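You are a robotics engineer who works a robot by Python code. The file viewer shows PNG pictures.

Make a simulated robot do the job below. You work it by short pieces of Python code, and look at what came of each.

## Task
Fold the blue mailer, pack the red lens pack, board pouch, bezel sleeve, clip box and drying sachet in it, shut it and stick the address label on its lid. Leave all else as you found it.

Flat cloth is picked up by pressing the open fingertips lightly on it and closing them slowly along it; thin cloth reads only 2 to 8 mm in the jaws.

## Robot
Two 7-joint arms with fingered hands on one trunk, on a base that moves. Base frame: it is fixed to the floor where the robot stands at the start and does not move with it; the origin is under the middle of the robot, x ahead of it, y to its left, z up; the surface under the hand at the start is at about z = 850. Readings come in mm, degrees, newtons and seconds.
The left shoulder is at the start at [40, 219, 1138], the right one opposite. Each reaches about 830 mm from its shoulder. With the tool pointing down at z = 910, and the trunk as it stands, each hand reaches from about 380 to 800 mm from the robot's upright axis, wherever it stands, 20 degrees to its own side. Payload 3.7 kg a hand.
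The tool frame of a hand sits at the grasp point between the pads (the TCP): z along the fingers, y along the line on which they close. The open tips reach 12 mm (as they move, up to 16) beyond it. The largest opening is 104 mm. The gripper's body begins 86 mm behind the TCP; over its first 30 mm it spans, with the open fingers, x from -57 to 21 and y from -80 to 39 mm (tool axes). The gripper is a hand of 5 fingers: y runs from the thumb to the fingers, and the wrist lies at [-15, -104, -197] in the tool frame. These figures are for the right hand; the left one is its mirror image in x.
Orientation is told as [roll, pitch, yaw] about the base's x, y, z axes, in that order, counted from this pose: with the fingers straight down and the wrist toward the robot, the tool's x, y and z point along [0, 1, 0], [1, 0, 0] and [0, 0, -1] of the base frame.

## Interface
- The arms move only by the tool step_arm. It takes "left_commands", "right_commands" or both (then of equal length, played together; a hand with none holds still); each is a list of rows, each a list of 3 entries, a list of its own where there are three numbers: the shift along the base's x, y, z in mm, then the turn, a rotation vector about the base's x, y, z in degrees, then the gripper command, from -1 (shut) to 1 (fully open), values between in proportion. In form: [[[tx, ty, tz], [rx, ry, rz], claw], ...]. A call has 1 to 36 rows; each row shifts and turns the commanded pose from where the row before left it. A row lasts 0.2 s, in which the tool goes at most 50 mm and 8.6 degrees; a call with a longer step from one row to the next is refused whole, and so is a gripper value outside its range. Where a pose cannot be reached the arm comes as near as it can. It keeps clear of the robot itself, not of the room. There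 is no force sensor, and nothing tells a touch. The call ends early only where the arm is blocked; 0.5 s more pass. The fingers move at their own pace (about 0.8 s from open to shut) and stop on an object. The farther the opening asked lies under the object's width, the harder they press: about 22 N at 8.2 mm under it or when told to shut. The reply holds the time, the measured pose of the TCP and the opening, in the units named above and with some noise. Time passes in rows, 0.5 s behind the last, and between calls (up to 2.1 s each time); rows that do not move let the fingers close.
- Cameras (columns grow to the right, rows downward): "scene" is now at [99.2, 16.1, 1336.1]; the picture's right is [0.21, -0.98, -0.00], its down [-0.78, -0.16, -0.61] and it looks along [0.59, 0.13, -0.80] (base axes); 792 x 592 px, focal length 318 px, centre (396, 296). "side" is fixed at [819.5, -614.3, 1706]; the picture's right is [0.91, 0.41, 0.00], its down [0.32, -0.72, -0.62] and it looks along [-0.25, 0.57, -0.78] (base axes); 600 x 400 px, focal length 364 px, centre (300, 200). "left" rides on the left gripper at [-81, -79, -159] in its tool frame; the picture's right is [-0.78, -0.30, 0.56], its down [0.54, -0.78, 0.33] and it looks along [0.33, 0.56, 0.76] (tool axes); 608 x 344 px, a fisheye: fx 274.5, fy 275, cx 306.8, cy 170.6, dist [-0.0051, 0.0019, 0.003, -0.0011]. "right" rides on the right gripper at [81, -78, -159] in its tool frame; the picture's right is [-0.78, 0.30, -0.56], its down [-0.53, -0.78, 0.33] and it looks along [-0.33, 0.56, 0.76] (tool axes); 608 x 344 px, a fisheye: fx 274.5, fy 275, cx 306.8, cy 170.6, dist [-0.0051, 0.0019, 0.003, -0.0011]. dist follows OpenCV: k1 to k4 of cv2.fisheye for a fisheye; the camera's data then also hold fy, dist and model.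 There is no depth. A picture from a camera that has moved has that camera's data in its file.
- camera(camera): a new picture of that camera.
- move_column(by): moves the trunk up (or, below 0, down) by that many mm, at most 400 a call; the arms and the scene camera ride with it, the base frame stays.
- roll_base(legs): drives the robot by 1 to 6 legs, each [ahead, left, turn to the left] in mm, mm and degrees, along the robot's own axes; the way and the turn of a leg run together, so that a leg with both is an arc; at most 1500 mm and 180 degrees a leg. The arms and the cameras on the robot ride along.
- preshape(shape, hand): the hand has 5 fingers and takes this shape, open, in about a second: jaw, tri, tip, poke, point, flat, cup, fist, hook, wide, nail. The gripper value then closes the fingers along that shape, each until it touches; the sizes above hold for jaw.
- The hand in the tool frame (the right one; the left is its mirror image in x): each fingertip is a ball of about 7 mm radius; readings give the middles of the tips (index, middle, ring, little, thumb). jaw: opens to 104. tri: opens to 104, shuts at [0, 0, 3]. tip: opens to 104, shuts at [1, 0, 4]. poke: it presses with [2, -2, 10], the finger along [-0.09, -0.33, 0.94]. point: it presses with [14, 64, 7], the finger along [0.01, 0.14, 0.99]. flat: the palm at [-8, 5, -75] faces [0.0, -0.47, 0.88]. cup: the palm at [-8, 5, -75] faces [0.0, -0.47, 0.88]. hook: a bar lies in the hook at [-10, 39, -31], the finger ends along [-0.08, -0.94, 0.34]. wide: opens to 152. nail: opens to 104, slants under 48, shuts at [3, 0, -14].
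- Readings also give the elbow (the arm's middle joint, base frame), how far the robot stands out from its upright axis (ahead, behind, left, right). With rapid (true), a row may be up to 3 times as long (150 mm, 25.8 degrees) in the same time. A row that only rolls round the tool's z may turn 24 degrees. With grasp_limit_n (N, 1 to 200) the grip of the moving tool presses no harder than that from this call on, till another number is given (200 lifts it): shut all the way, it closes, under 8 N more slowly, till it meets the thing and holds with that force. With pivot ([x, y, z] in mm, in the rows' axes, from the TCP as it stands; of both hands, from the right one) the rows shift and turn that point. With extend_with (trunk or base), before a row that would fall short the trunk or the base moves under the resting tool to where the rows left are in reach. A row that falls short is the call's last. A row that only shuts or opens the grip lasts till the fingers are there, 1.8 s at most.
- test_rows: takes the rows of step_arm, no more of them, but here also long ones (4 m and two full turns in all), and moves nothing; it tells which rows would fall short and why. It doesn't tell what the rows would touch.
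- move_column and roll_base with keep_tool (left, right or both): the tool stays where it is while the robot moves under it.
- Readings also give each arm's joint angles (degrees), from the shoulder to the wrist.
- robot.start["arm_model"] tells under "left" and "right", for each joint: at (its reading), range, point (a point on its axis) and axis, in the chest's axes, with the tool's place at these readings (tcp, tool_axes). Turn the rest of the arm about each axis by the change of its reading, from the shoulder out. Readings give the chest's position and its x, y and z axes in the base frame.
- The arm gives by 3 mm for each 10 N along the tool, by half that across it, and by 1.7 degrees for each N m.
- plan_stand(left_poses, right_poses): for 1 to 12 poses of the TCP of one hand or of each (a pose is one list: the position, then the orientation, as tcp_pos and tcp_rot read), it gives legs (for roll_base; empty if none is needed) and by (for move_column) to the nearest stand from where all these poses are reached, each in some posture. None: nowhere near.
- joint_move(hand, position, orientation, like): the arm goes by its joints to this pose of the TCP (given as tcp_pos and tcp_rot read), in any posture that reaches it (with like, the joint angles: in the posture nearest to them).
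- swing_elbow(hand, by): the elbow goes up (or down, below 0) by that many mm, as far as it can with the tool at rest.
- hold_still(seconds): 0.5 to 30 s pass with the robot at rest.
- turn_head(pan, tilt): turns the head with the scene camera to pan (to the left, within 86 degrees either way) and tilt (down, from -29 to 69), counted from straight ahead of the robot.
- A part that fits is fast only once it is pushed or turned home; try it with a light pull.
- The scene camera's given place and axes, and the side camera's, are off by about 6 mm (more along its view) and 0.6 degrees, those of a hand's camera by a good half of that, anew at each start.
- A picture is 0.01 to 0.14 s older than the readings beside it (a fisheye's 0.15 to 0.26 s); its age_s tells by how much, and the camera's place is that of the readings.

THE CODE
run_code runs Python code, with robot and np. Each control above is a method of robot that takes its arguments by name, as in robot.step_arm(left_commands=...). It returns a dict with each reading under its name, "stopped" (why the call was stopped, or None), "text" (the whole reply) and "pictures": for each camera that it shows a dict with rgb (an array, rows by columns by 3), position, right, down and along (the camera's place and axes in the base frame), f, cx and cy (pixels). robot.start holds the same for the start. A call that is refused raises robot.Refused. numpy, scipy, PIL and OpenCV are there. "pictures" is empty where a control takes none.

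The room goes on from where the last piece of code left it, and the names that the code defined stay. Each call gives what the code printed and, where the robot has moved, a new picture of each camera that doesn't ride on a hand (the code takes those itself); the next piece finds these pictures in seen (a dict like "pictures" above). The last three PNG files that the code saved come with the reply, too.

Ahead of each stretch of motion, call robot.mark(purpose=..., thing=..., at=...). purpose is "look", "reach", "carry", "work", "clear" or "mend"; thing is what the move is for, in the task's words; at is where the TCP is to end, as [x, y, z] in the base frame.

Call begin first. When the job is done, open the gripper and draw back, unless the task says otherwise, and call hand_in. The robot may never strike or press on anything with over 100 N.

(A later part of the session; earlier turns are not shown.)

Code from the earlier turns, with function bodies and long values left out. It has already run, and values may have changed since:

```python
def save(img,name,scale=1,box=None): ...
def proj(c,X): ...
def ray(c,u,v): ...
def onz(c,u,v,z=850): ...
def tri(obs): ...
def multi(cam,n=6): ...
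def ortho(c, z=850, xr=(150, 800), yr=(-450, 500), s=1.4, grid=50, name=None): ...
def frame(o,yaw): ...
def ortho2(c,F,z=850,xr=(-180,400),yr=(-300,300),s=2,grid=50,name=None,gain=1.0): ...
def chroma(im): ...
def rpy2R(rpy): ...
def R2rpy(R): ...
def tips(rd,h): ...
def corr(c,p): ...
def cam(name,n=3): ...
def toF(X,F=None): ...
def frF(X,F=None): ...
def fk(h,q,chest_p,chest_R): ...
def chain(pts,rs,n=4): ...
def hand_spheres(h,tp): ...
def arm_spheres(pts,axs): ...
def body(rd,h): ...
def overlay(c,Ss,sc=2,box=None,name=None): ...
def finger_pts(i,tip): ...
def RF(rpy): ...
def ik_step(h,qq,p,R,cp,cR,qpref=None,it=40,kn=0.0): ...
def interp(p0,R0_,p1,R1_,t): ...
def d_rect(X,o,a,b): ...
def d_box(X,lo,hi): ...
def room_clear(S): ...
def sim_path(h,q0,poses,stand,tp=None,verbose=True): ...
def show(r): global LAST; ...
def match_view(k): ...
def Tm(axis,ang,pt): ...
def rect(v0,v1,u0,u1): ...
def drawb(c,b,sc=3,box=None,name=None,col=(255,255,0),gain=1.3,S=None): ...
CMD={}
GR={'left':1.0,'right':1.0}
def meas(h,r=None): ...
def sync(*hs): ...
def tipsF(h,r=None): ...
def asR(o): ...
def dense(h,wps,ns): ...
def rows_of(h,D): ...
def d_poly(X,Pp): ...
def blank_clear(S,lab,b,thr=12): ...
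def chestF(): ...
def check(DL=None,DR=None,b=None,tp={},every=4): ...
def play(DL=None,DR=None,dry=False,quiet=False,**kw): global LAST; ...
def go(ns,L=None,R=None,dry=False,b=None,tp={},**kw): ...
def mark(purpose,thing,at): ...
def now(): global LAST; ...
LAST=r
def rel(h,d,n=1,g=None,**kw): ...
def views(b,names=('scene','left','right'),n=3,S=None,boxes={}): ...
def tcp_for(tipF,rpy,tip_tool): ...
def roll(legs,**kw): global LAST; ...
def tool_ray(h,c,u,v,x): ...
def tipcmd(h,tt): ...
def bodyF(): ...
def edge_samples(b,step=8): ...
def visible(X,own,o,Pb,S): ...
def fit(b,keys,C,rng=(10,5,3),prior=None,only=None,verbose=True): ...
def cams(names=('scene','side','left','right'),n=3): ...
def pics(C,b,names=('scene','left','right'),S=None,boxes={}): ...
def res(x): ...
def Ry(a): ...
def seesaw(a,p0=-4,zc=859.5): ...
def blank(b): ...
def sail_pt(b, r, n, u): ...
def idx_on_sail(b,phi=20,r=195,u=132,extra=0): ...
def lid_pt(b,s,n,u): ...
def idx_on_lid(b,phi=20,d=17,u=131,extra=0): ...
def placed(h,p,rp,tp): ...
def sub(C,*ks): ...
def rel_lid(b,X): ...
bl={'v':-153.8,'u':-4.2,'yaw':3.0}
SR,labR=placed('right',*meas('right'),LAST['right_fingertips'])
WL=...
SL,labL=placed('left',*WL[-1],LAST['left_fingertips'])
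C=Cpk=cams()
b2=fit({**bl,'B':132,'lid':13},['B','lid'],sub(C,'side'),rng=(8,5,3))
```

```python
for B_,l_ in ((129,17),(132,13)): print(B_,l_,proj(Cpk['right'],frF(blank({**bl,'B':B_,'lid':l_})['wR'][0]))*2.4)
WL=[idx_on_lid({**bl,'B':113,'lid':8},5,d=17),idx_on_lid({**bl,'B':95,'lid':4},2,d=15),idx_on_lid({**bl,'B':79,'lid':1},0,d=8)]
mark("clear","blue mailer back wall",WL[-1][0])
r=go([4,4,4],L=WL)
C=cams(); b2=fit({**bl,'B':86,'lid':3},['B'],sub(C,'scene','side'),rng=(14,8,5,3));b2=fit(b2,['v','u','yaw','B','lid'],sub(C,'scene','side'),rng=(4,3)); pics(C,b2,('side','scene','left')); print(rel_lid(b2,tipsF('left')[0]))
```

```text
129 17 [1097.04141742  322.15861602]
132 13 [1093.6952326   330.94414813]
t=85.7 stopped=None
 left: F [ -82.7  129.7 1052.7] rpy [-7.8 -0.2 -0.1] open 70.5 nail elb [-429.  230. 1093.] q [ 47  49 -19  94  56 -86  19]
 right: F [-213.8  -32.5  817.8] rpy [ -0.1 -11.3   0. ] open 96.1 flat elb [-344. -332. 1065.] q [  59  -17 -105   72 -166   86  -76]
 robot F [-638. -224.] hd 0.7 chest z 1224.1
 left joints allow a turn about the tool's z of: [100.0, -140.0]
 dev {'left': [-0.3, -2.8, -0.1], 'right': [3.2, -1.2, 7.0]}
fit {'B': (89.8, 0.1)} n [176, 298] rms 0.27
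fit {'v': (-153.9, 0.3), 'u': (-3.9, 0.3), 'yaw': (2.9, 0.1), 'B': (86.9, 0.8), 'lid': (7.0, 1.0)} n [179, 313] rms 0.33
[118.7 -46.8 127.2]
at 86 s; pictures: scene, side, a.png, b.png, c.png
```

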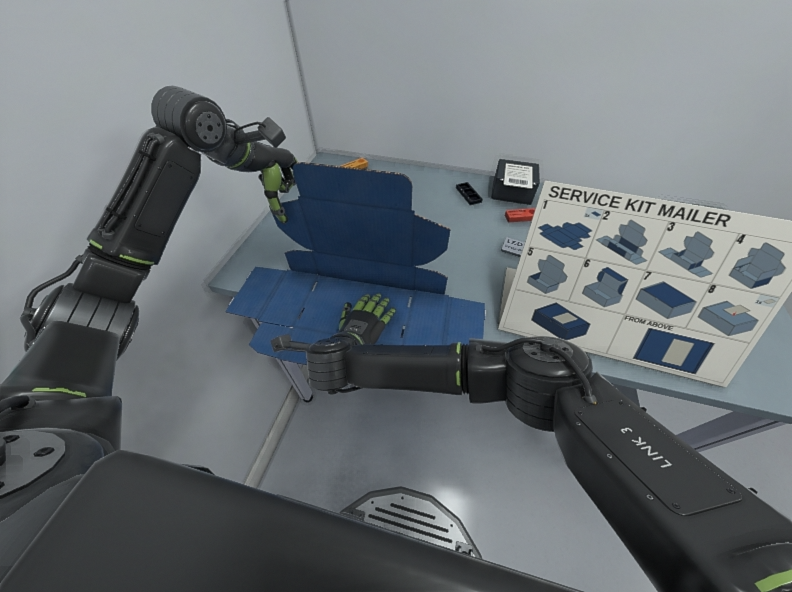

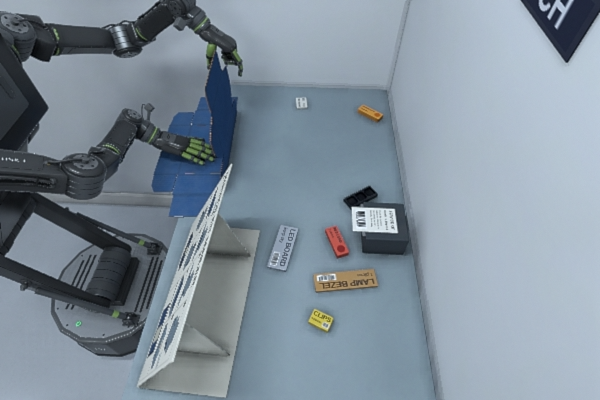

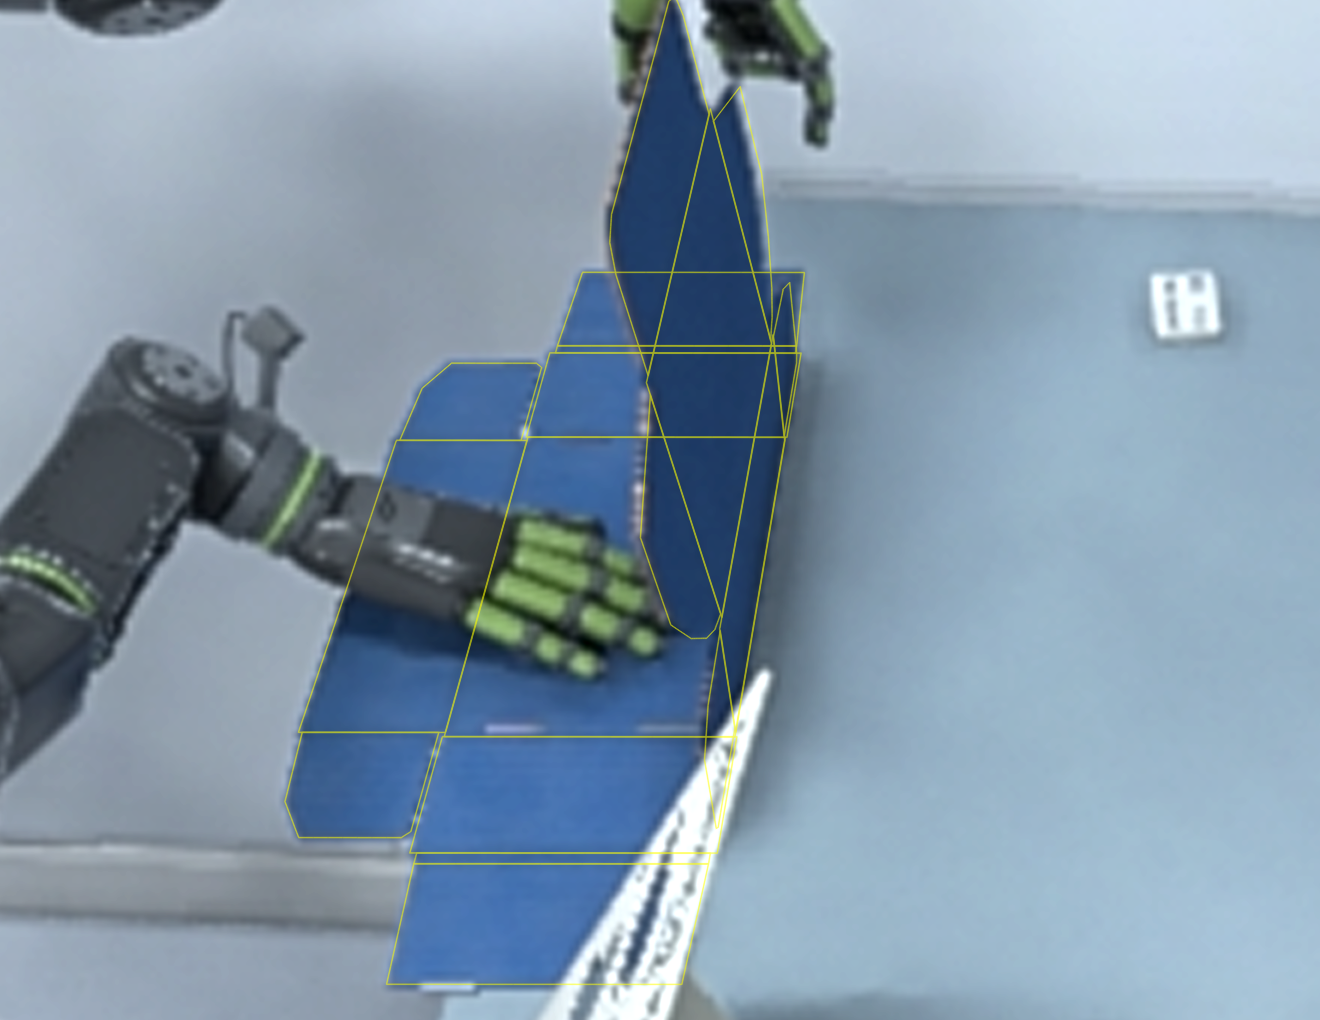

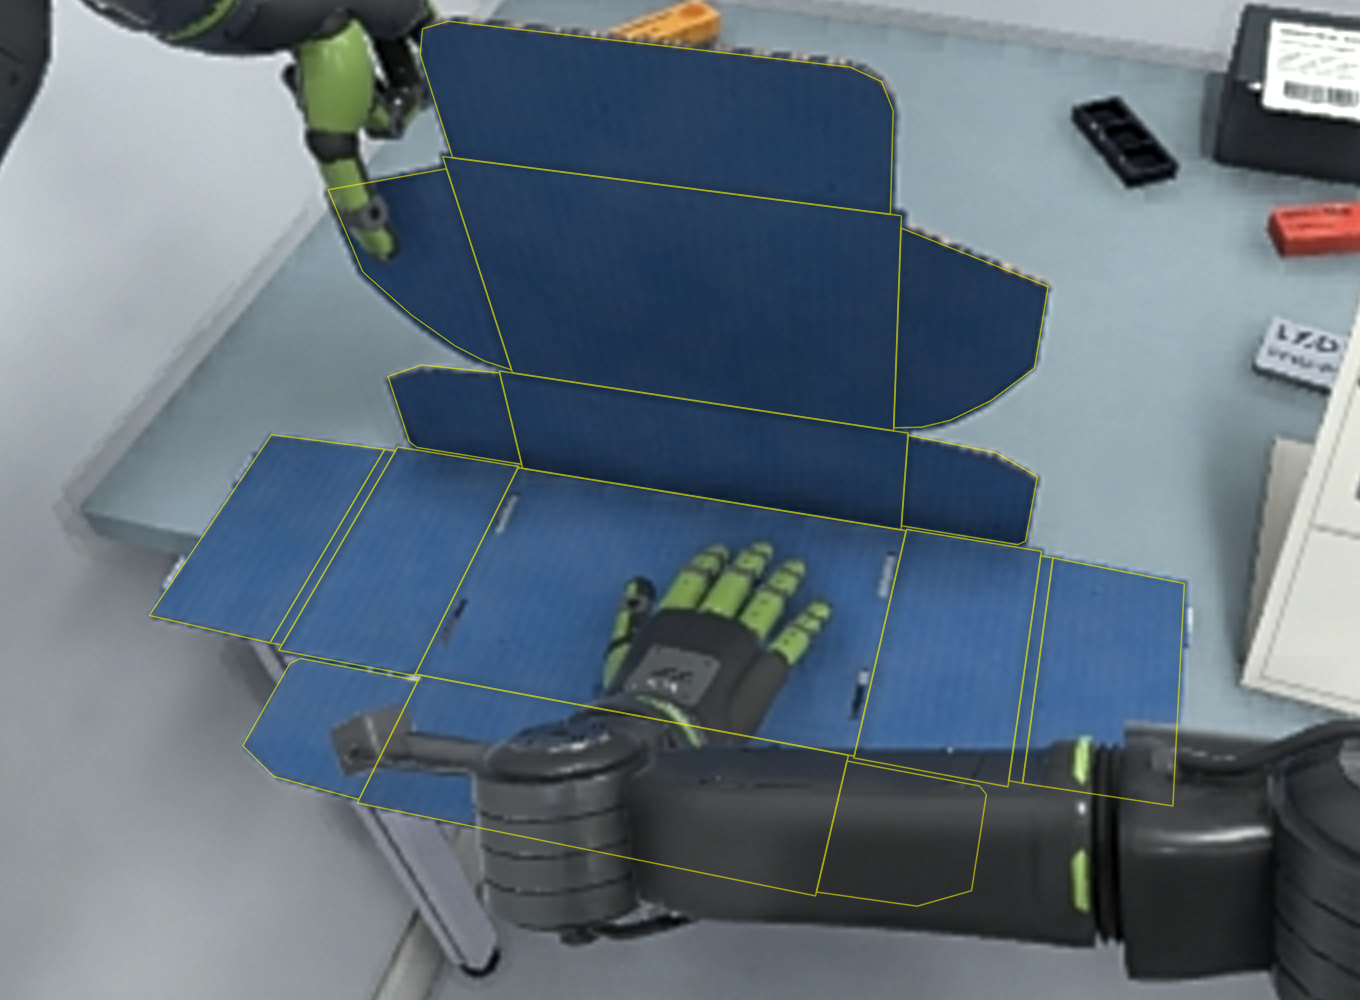

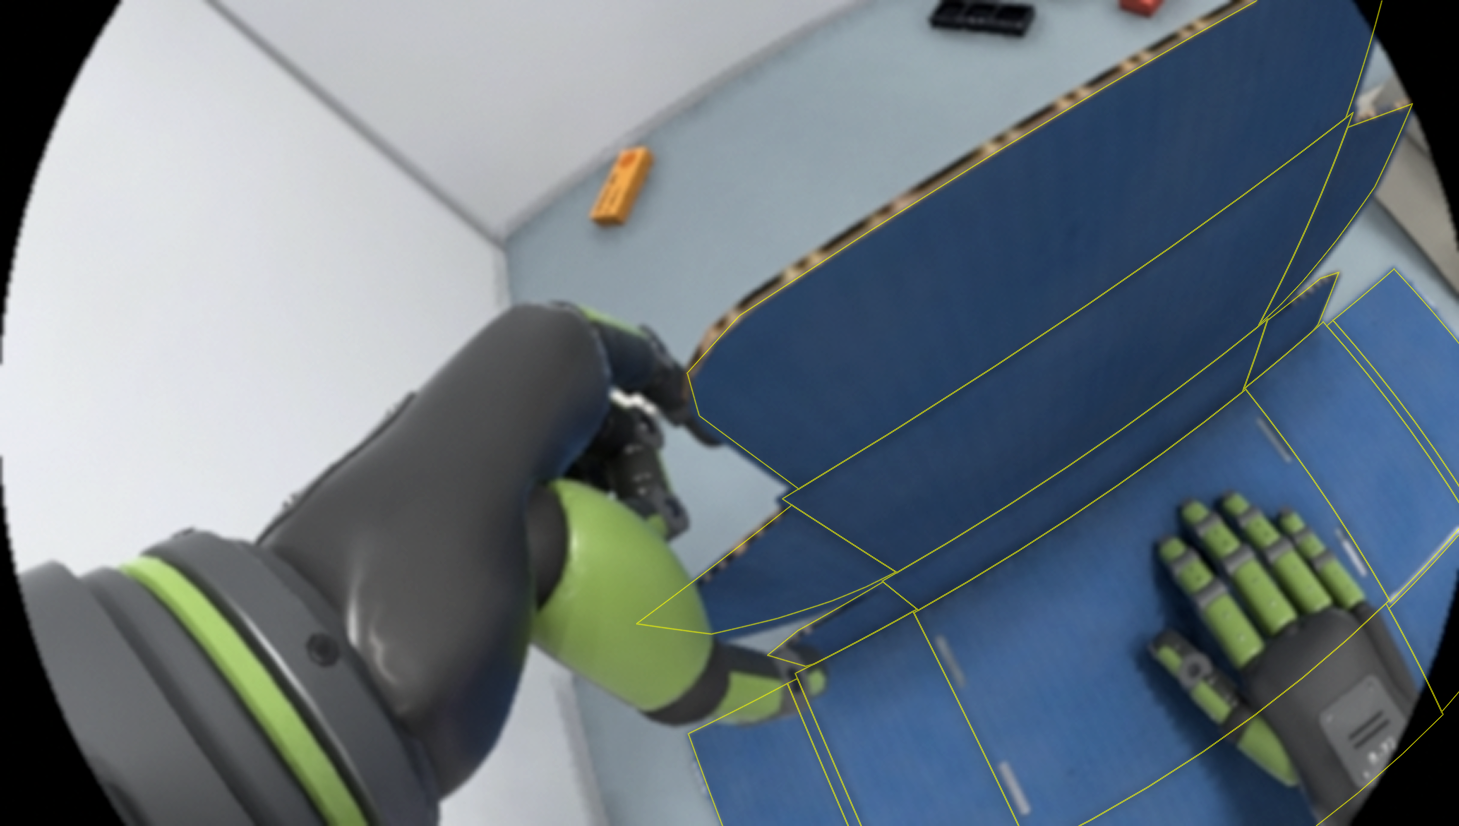

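```python
bl={'v':-153.9,'u':-4.1,'yaw':3.0,'B':87.3,'lid':6.5}
CMD['left']=(CMD['left'][0]+[0,-1.6,0],CMD['left'][1])
rpE=[-18,0,0]
WL=[(CMD['left'][0]+[-3,40,8],),([-112,215,1020],rpE),([-118,215,960],rpE)]
go([3,3,3],L=WL,dry=True,b=bl)
mark("reach","blue mailer left back ear",WL[-1][0])
r=go([3,3,3],L=WL)
def shape(h,s):
    global LAST
    r=robot.preshape(shape=s,hand=h); LAST=r; GR[h]=1.0; print(h,s,r[h+'_fingertips'],r['stopped']); return r
r=shape('left','point')
C=cams(); pics(C,bl,('side','scene','left'))
```

```text
check {'lLwall': (15, 5)} {'left': [26, 54, -5, 83, 71, -71, 2], 'right': [58, -16, -104, 71, -164, 84, -77]}
 max step {'left_commands': (27, np.float64(3.3))}
 test: ['every row is in reach']
t=88.5 stopped=None
 left: F [-117.6  215.   959.9] rpy [-17.7   0.1  -0.2] open 70.5 nail elb [-504.  250. 1063.] q [ 25  54  -4  84  71 -72   2]
 right: F [-213.8  -32.5  817.7] rpy [ -0.1 -11.3   0. ] open 96.1 flat elb [-344. -335. 1064.] q [  59  -16 -104   72 -166   86  -76]
 robot F [-638. -224.] hd 0.7 chest z 1224.2
 left joints allow a turn about the tool's z of: [70.0, -150.0]
 dev {'left': [0.4, 0.0, -0.1], 'right': [3.2, -1.2, 6.9]}
left point [[-14.2, 67.2, -2.3], [10.1, -9.5, -52.1], [25.6, -11.0, -56.5], [37.2, -10.7, -61.2], [-19.1, 33.7, -27.3]] None
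at 90 s; pictures: scene, side, a.png, b.png, c.png
```

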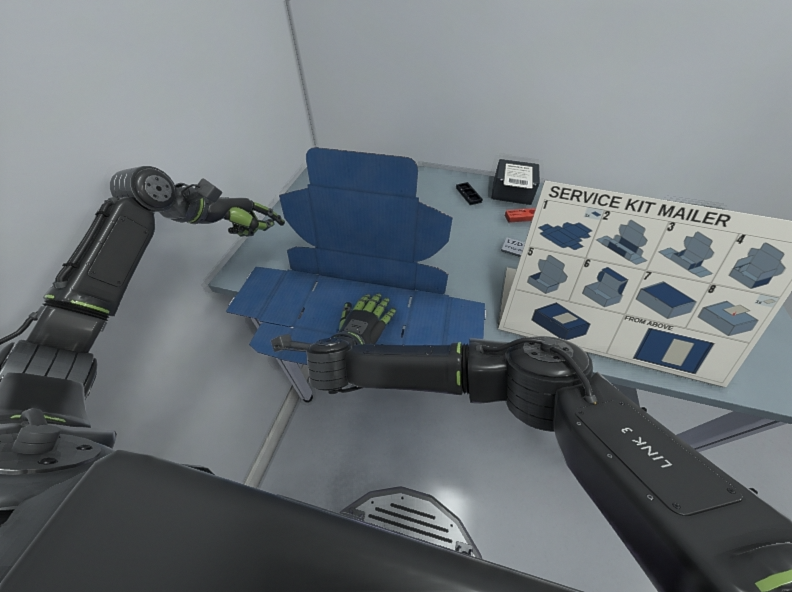

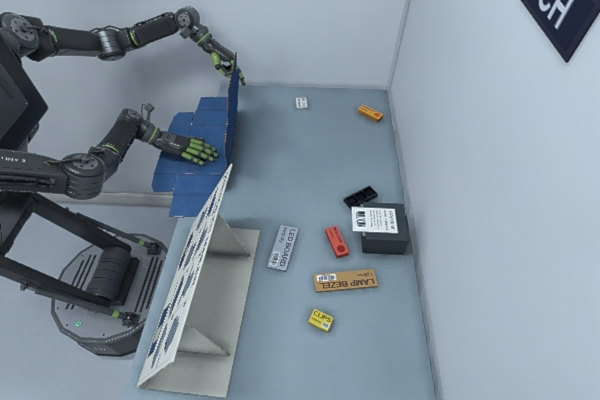

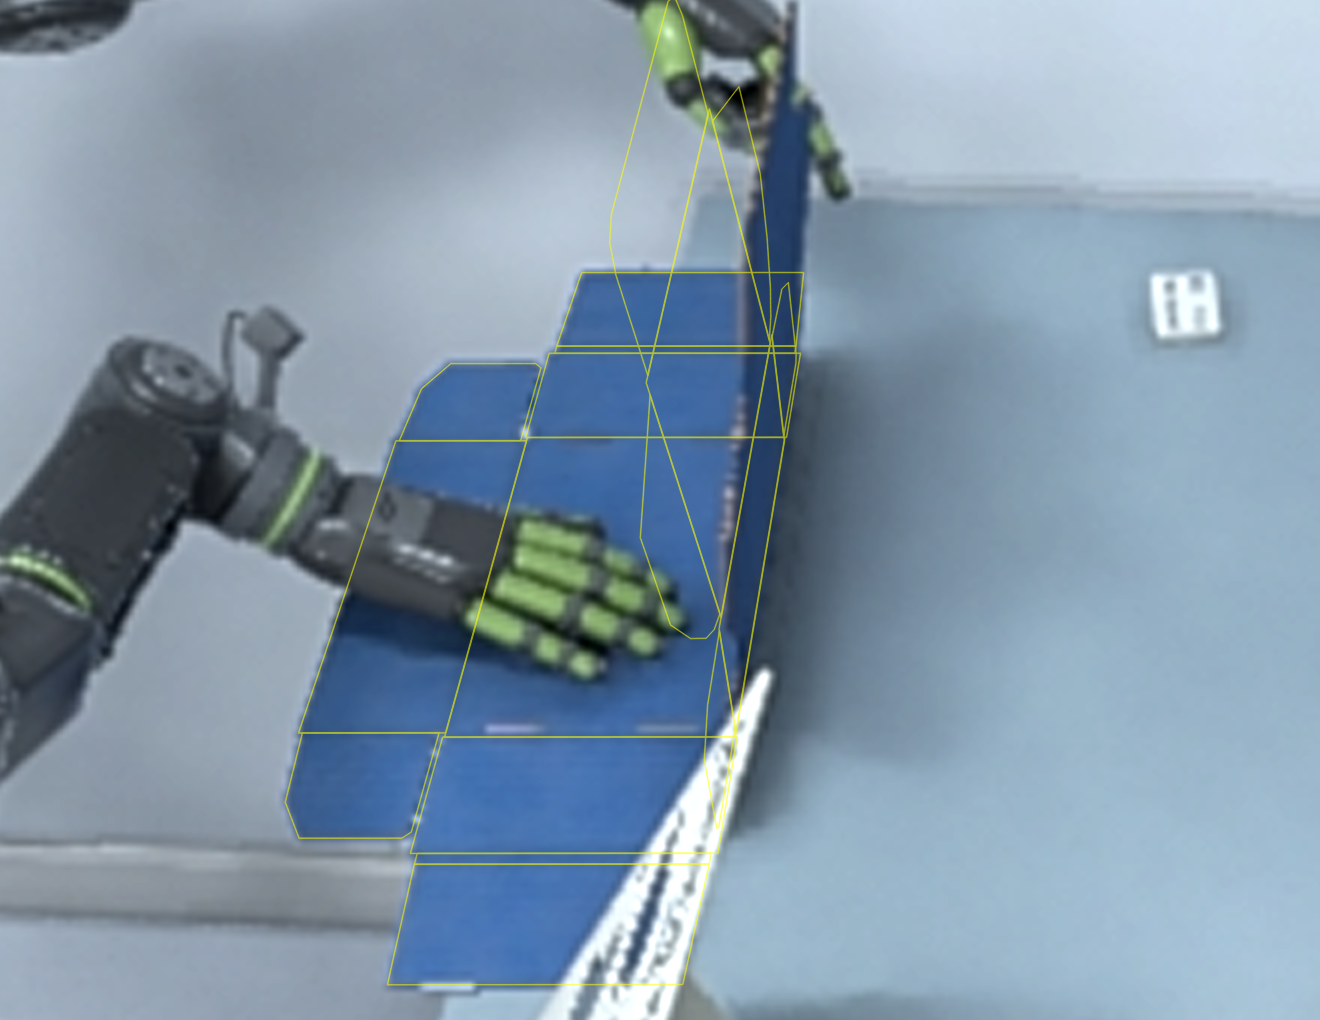

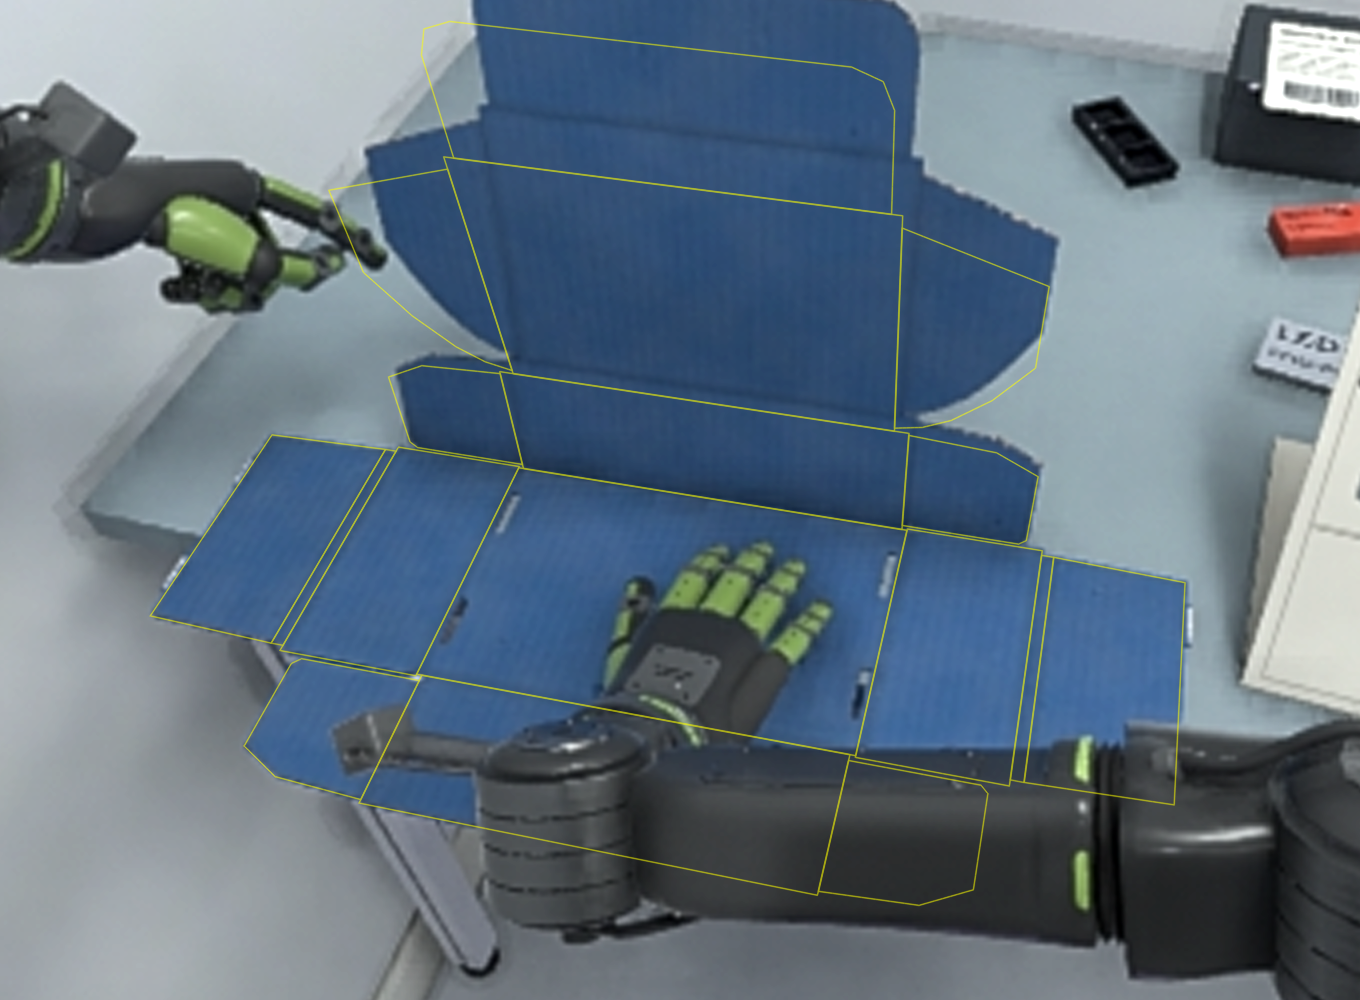

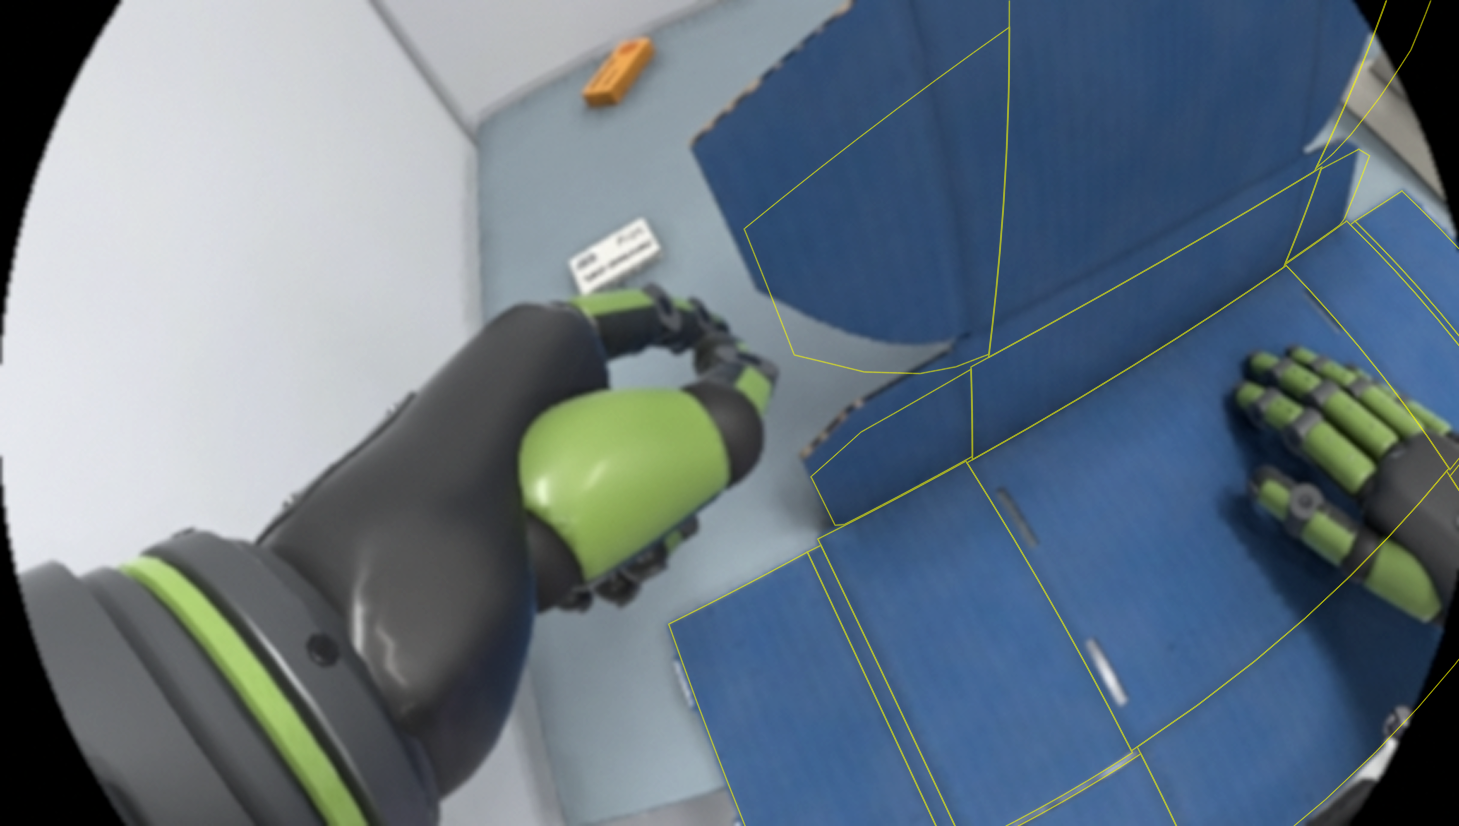

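```python
b2=fit({**bl,'B':77,'lid':4},['B','lid'],sub(C,'scene','left'),rng=(10,5,3)); b2=fit(b2,['v','u','yaw','B','lid'],C,rng=(4,3))
C2=cams(); fit(b2,['B','lid'],C2,rng=(4,3)); print(np.abs(C2['left']['rgb'].astype(int)-C['left']['rgb']).mean())
pics(C2,b2,('side','left'))
D=dense('left',[],[]) if False else None
```

```text
fit {'B': (78.8, 0.3), 'lid': (1.1, 0.5)} n [193, 119] rms 0.37
fit {'v': (-154.6, 0.2), 'u': (-4.3, 0.2), 'yaw': (2.9, 0.1), 'B': (77.4, 0.3), 'lid': (3.4, 0.4)} n [191, 350, 115, 54] rms 0.54
fit {'B': (77.4, 0.2), 'lid': (3.6, 0.4)} n [192, 341, 115, 54] rms 0.52
3.187272095573235
at 90 s; pictures: a.png, b.png
```

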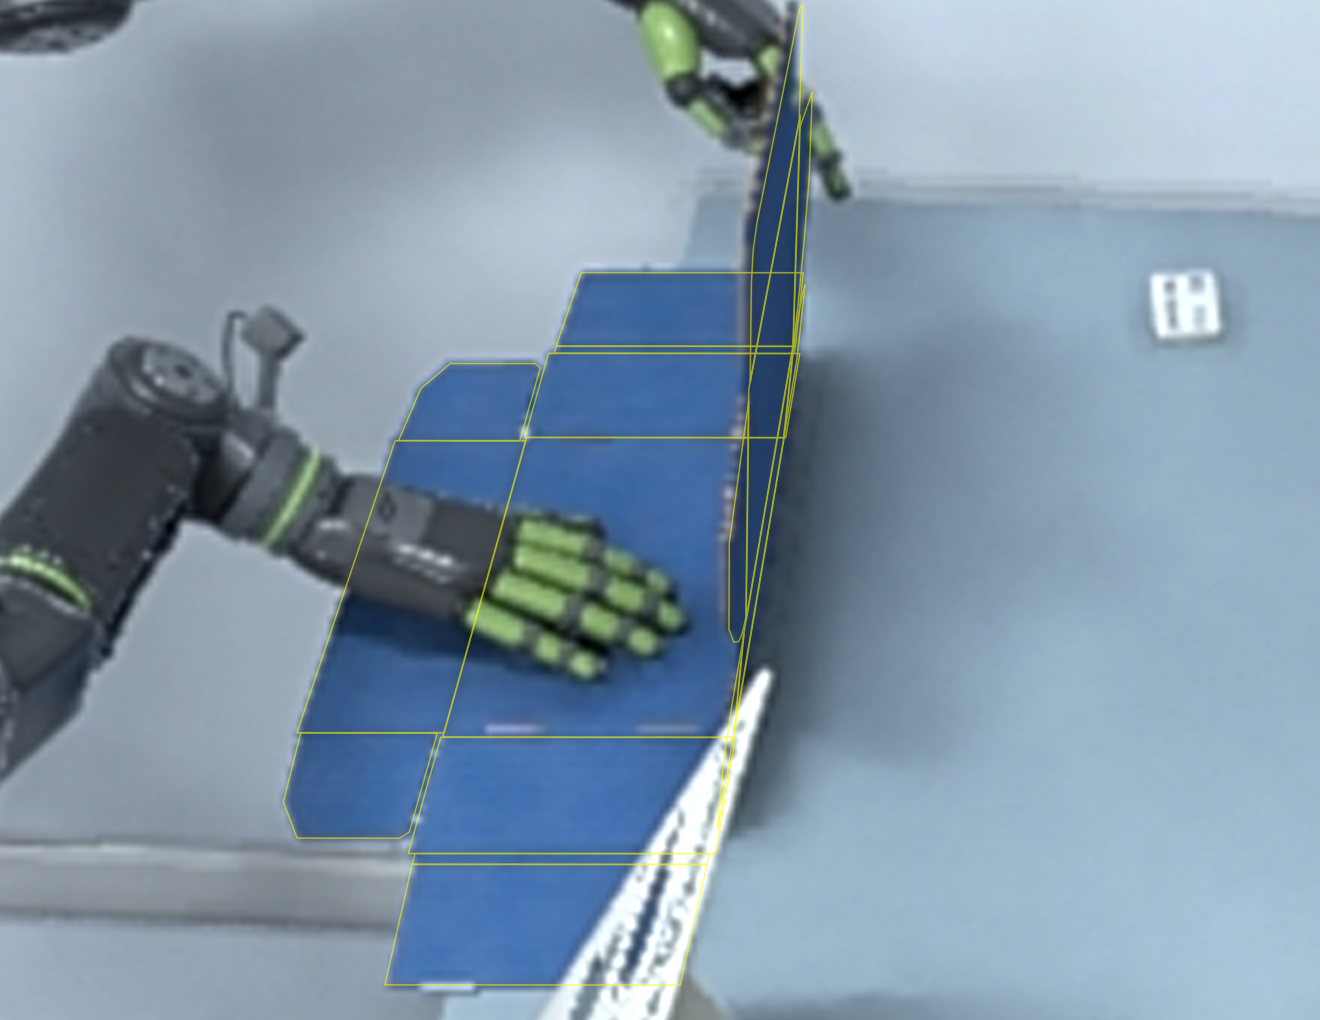

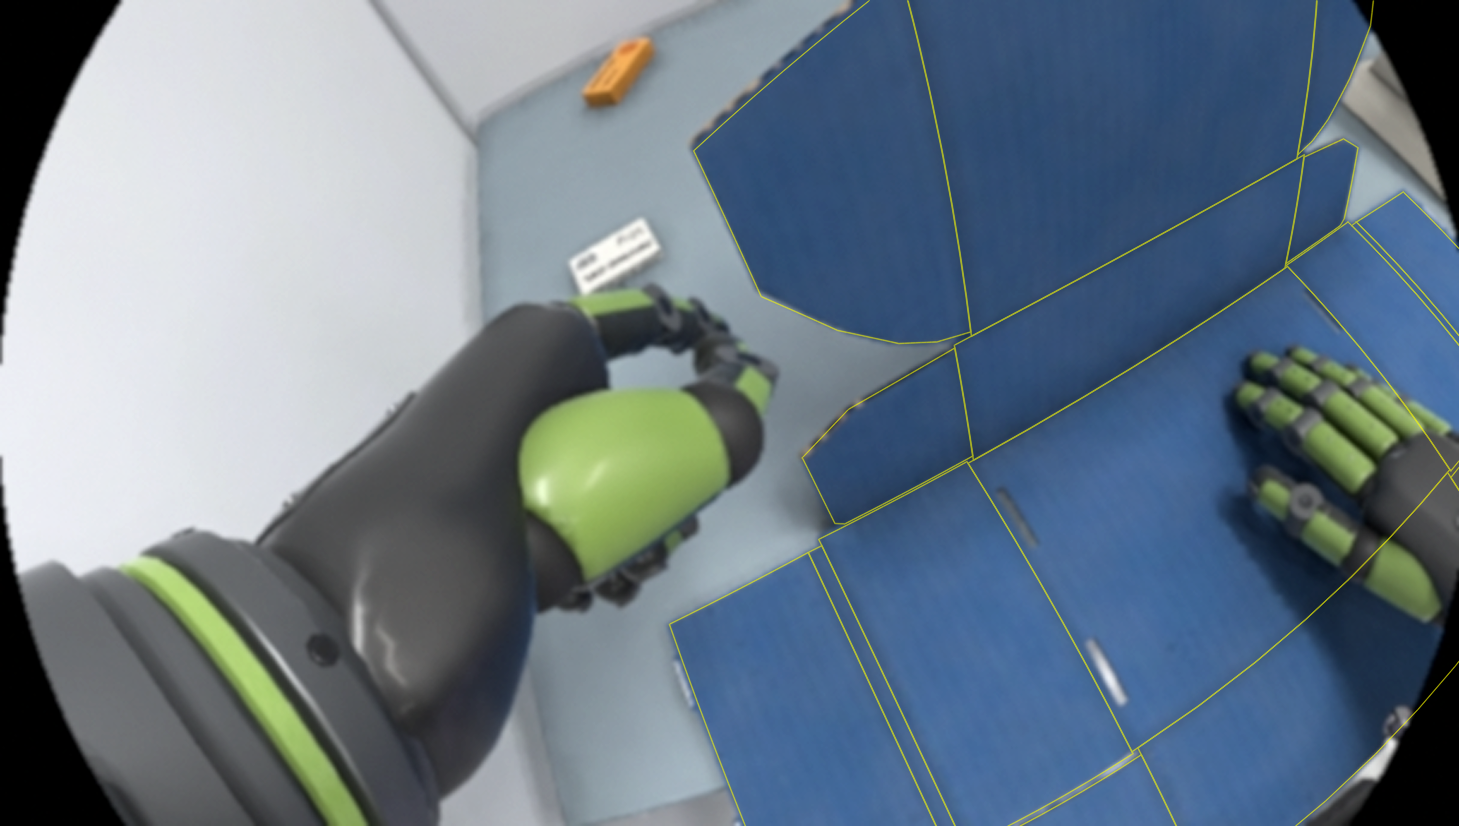

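```python
bl={'v':-154.2,'u':-4.2,'yaw':3.0,'B':78,'lid':2.5}
PT=[-14.2,67.2,-2.3]
def ear_pt(b,name,s,t,n):
    # s from the ear's crease, t up from the wall's foot, n outward of the ear's outer face
    Pb=blank(b); E=Pb[name]; up=(E[5]-E[0])/72; o=E[0]-up*3.5; e=(E[1]-E[0])/68
    nn=np.cross(up,e); E0=blank({**b,name:b.get(name,0)+1})[name]; nn*=-np.sign((E0[1]-E[1])@nn)
    return o+e*s+up*t+nn*n
def ear_wp(b,name,e,rp,tip,s=58,t=42,n=8.5):
    return (tcp_for(ear_pt({**b,name:e},name,s,t,n),rp,tip),rp)
rpE=[-12,12,0]
W0=[(ear_wp(bl,'eBL',0,rpE,PT,s=90,t=60,n=22)),ear_wp(bl,'eBL',0,rpE,PT,s=62,n=18)]
es=[0,20,45,70,95,118,137]
W1=[ear_wp(bl,'eBL',e,[-12,12-e*0.06,0],PT,s=60 if e<30 else 57) for e in es]
ns=[4,3,1,2,2,2,2,2,3]
tt=np.cumsum(ns)-1
go(ns,L=W0+W1,dry=True,b=lambda i:{**bl,'eBL':float(np.interp(i,tt,[0,0]+es))})
print(blank_clear(*placed('left',*W1[-1],LAST['left_fingertips']),{**bl,'eBL':137},25))
```

```text
row 8 left {'eBL': (-5, 'f0')}
  row 12 left {'eBL': (-1, 'f0')}
  row 16 left {'eBL': (-1, 'f0')}
  row 20 left {'eBL': (0, 'f0')}
 check {'lLwall': (16, 0), 'ltable': (30, 6)} {'left': [11, 52, -10, 111, 51, -70, 28], 'right': [58, -17, -104, 70, -164, 84, -78]}
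 max step {'left_commands': (15, np.float64(3.4))}
 test: ['every row is in reach']
{'eBL': (0, 'f0')}
at 90 s; pictures: scene, side
```

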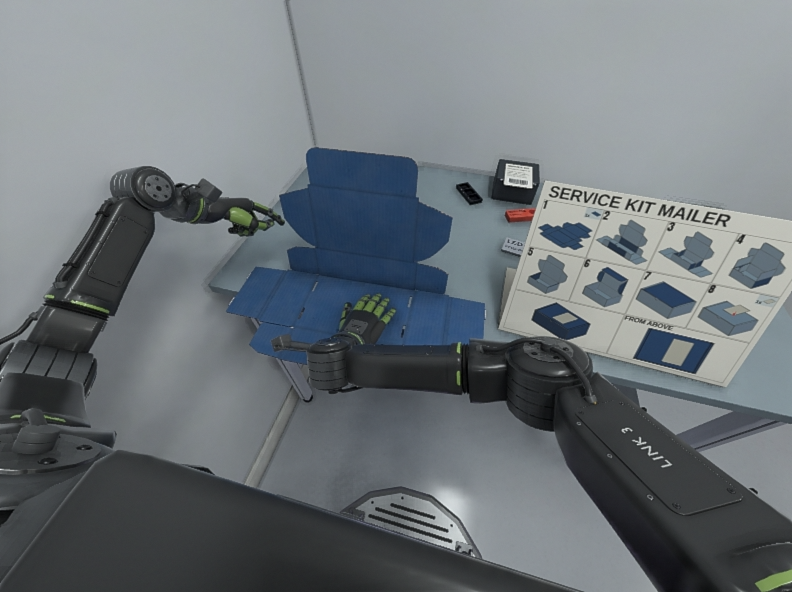

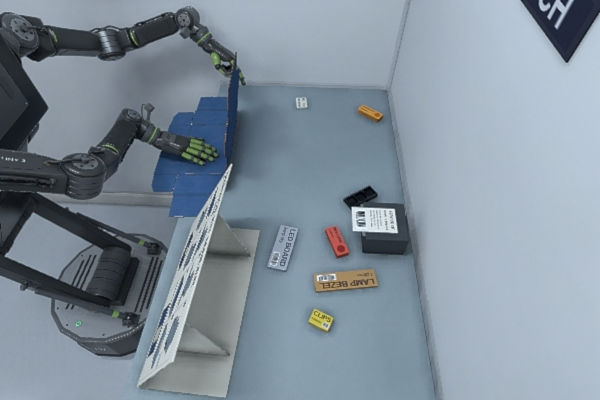

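```python
import inspect, time
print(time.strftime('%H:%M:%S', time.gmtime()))
print(bl)
for w in W0+W1: print(np.round(w[0],1), np.round(w[1],1), w[2])
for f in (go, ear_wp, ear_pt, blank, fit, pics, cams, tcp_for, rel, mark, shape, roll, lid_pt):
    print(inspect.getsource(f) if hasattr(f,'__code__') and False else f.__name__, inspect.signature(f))
C=cams()
print(C.keys())
pics(C,bl,['scene','side','left'])
```

```text
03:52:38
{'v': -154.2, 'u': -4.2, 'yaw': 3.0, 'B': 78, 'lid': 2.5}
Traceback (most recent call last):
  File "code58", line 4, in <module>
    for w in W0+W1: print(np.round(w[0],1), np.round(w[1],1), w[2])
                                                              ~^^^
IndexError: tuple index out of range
at 90 s; pictures: none, as the robot has not moved
```

```python
for w in W0+W1: print([np.round(x,1) for x in w])
C=cams()
print(C.keys())
pics(C,bl,['scene','side','left'])
```

```text
[array([-121.5,  221.7,  914.5]), array([-12,  12,   0])]
[array([-127.7,  193.3,  897.7]), array([-12,  12,   0])]
[array([-136.9,  190.9,  899.7]), array([-12.,  12.,   0.])]
[array([-157.5,  189.1,  902.7]), array([-12. ,  10.8,   0. ])]
[array([-178.3,  175. ,  905.4]), array([-12. ,   9.3,   0. ])]
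[array([-193.4,  155.4,  907.1]), array([-12. ,   7.8,   0. ])]
[array([-198.9,  131.1,  906.7]), array([-12. ,   6.3,   0. ])]
[array([-194.7,  108.5,  904.5]), array([-12. ,   4.9,   0. ])]
[array([-184.8,   92.4,  901.2]), array([-12. ,   3.8,   0. ])]
dict_keys(['scene', 'side', 'left', 'right'])
at 90 s; pictures: a.png, b.png, c.png
```

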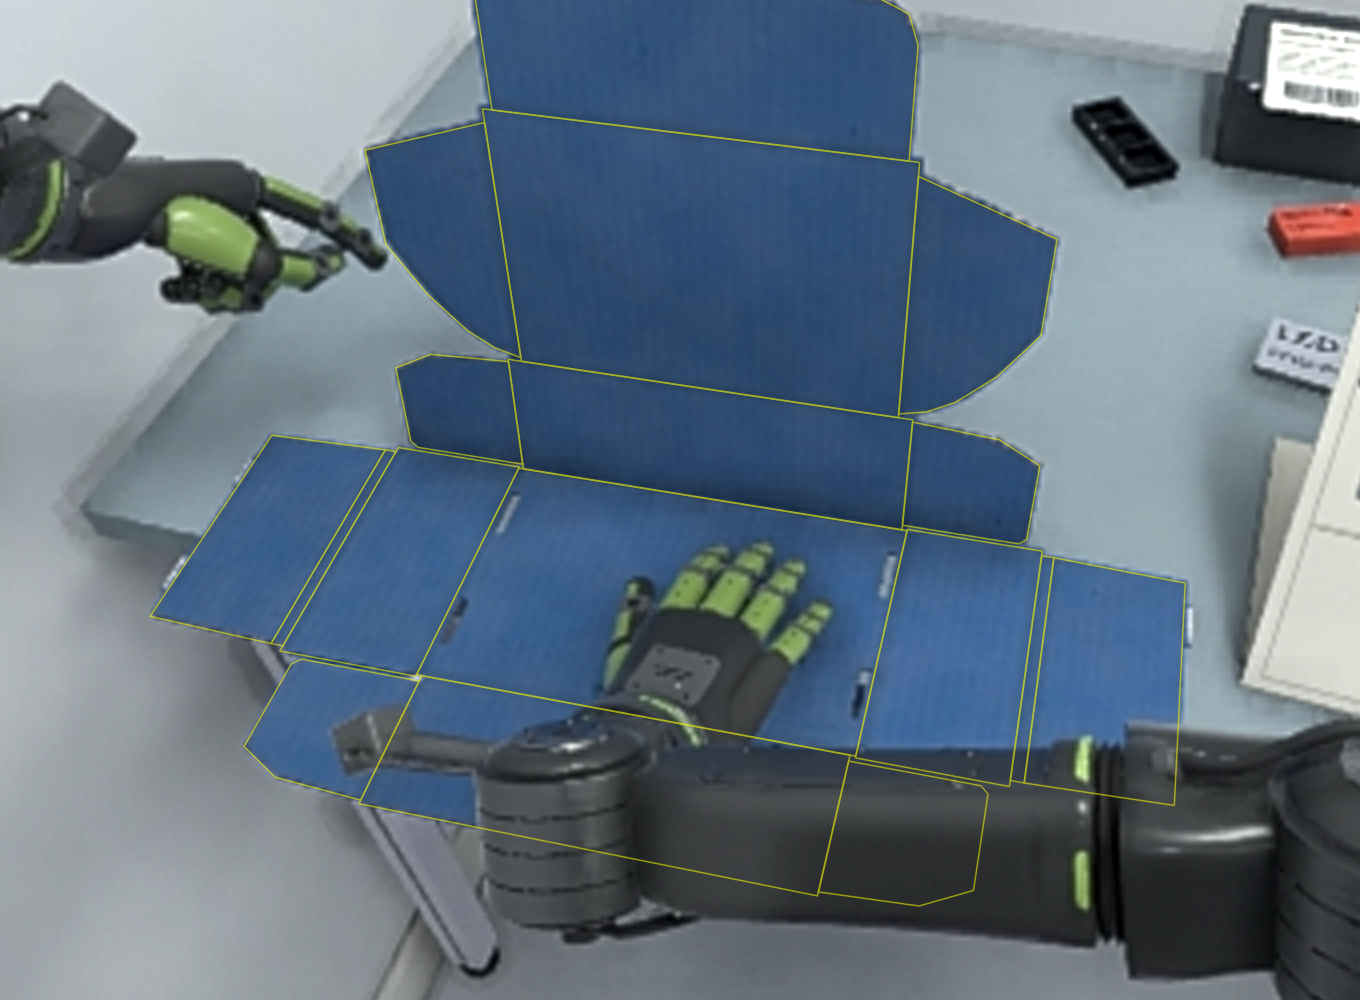

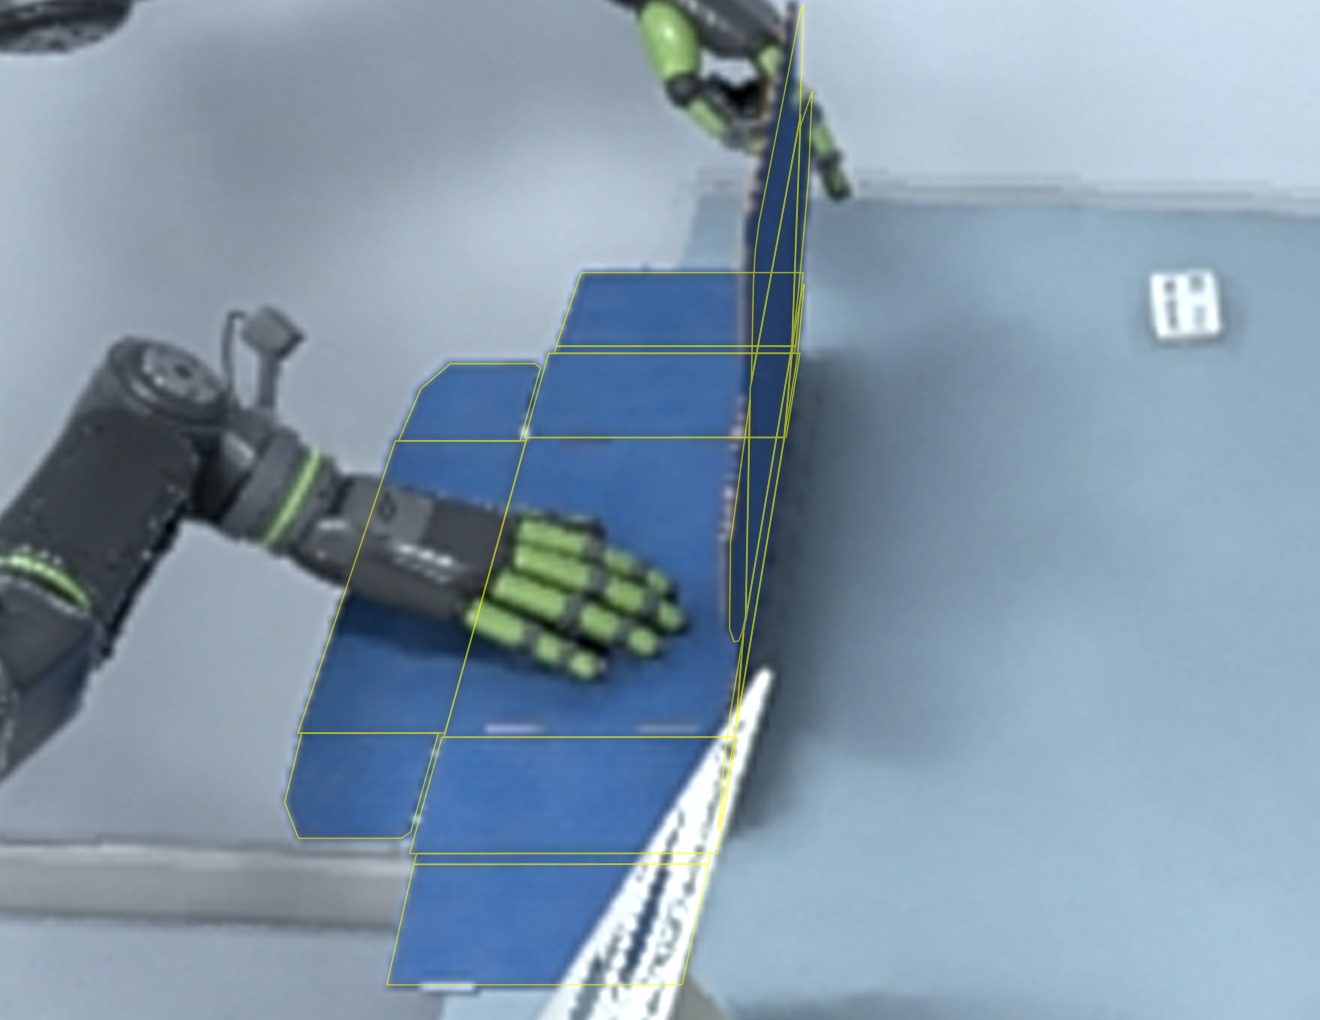

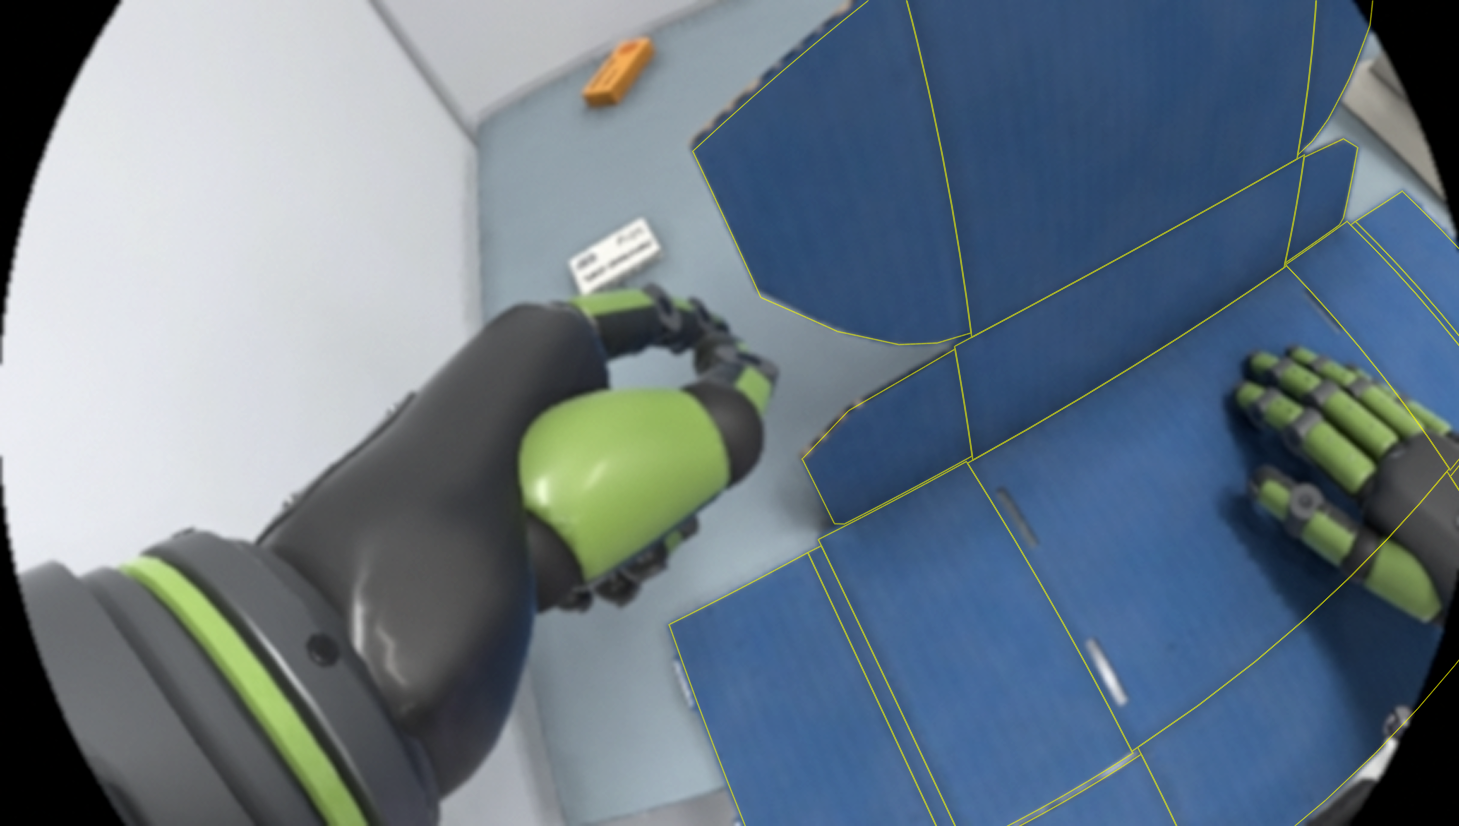

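```python
mark("work","left back ear of the mailer",W1[-1][0])
r=go(ns,L=W0+W1)
C=cams()
b2=fit({**bl,'eBL':130},['v','u','yaw','B','lid','eBL'],sub(C,'scene','side','left'))
pics(C,b2,['scene','side','left'])
```

```text
t=95.3 stopped=None
 left: F [-184.6   91.5  902.4] rpy [-12.1   3.5   0.1] open 95.9 point elb [-546.  243. 1031.] q [ 10  52 -10 112  51 -70  28]
 right: F [-214.2  -32.5  817.7] rpy [ -0.1 -11.3   0. ] open 96.1 flat elb [-344. -332. 1064.] q [  59  -17 -104   72 -166   86  -76]
 robot F [-638. -224.] hd 0.7 chest z 1223.7
 left joints allow a turn about the tool's z of: [190.0, -140.0]
 dev {'left': [0.2, -0.8, 1.2], 'right': [2.8, -1.2, 6.9]}
fit {'v': (-153.6, 0.2), 'u': (-4.2, 0.3), 'yaw': (3.4, 0.1), 'B': (77.7, 0.4), 'lid': (10.7, 0.6), 'eBL': (117.9, 2.4)} n [179, 382, 95] rms 0.71
at 95 s; pictures: scene, side, a.png, b.png, c.png
```

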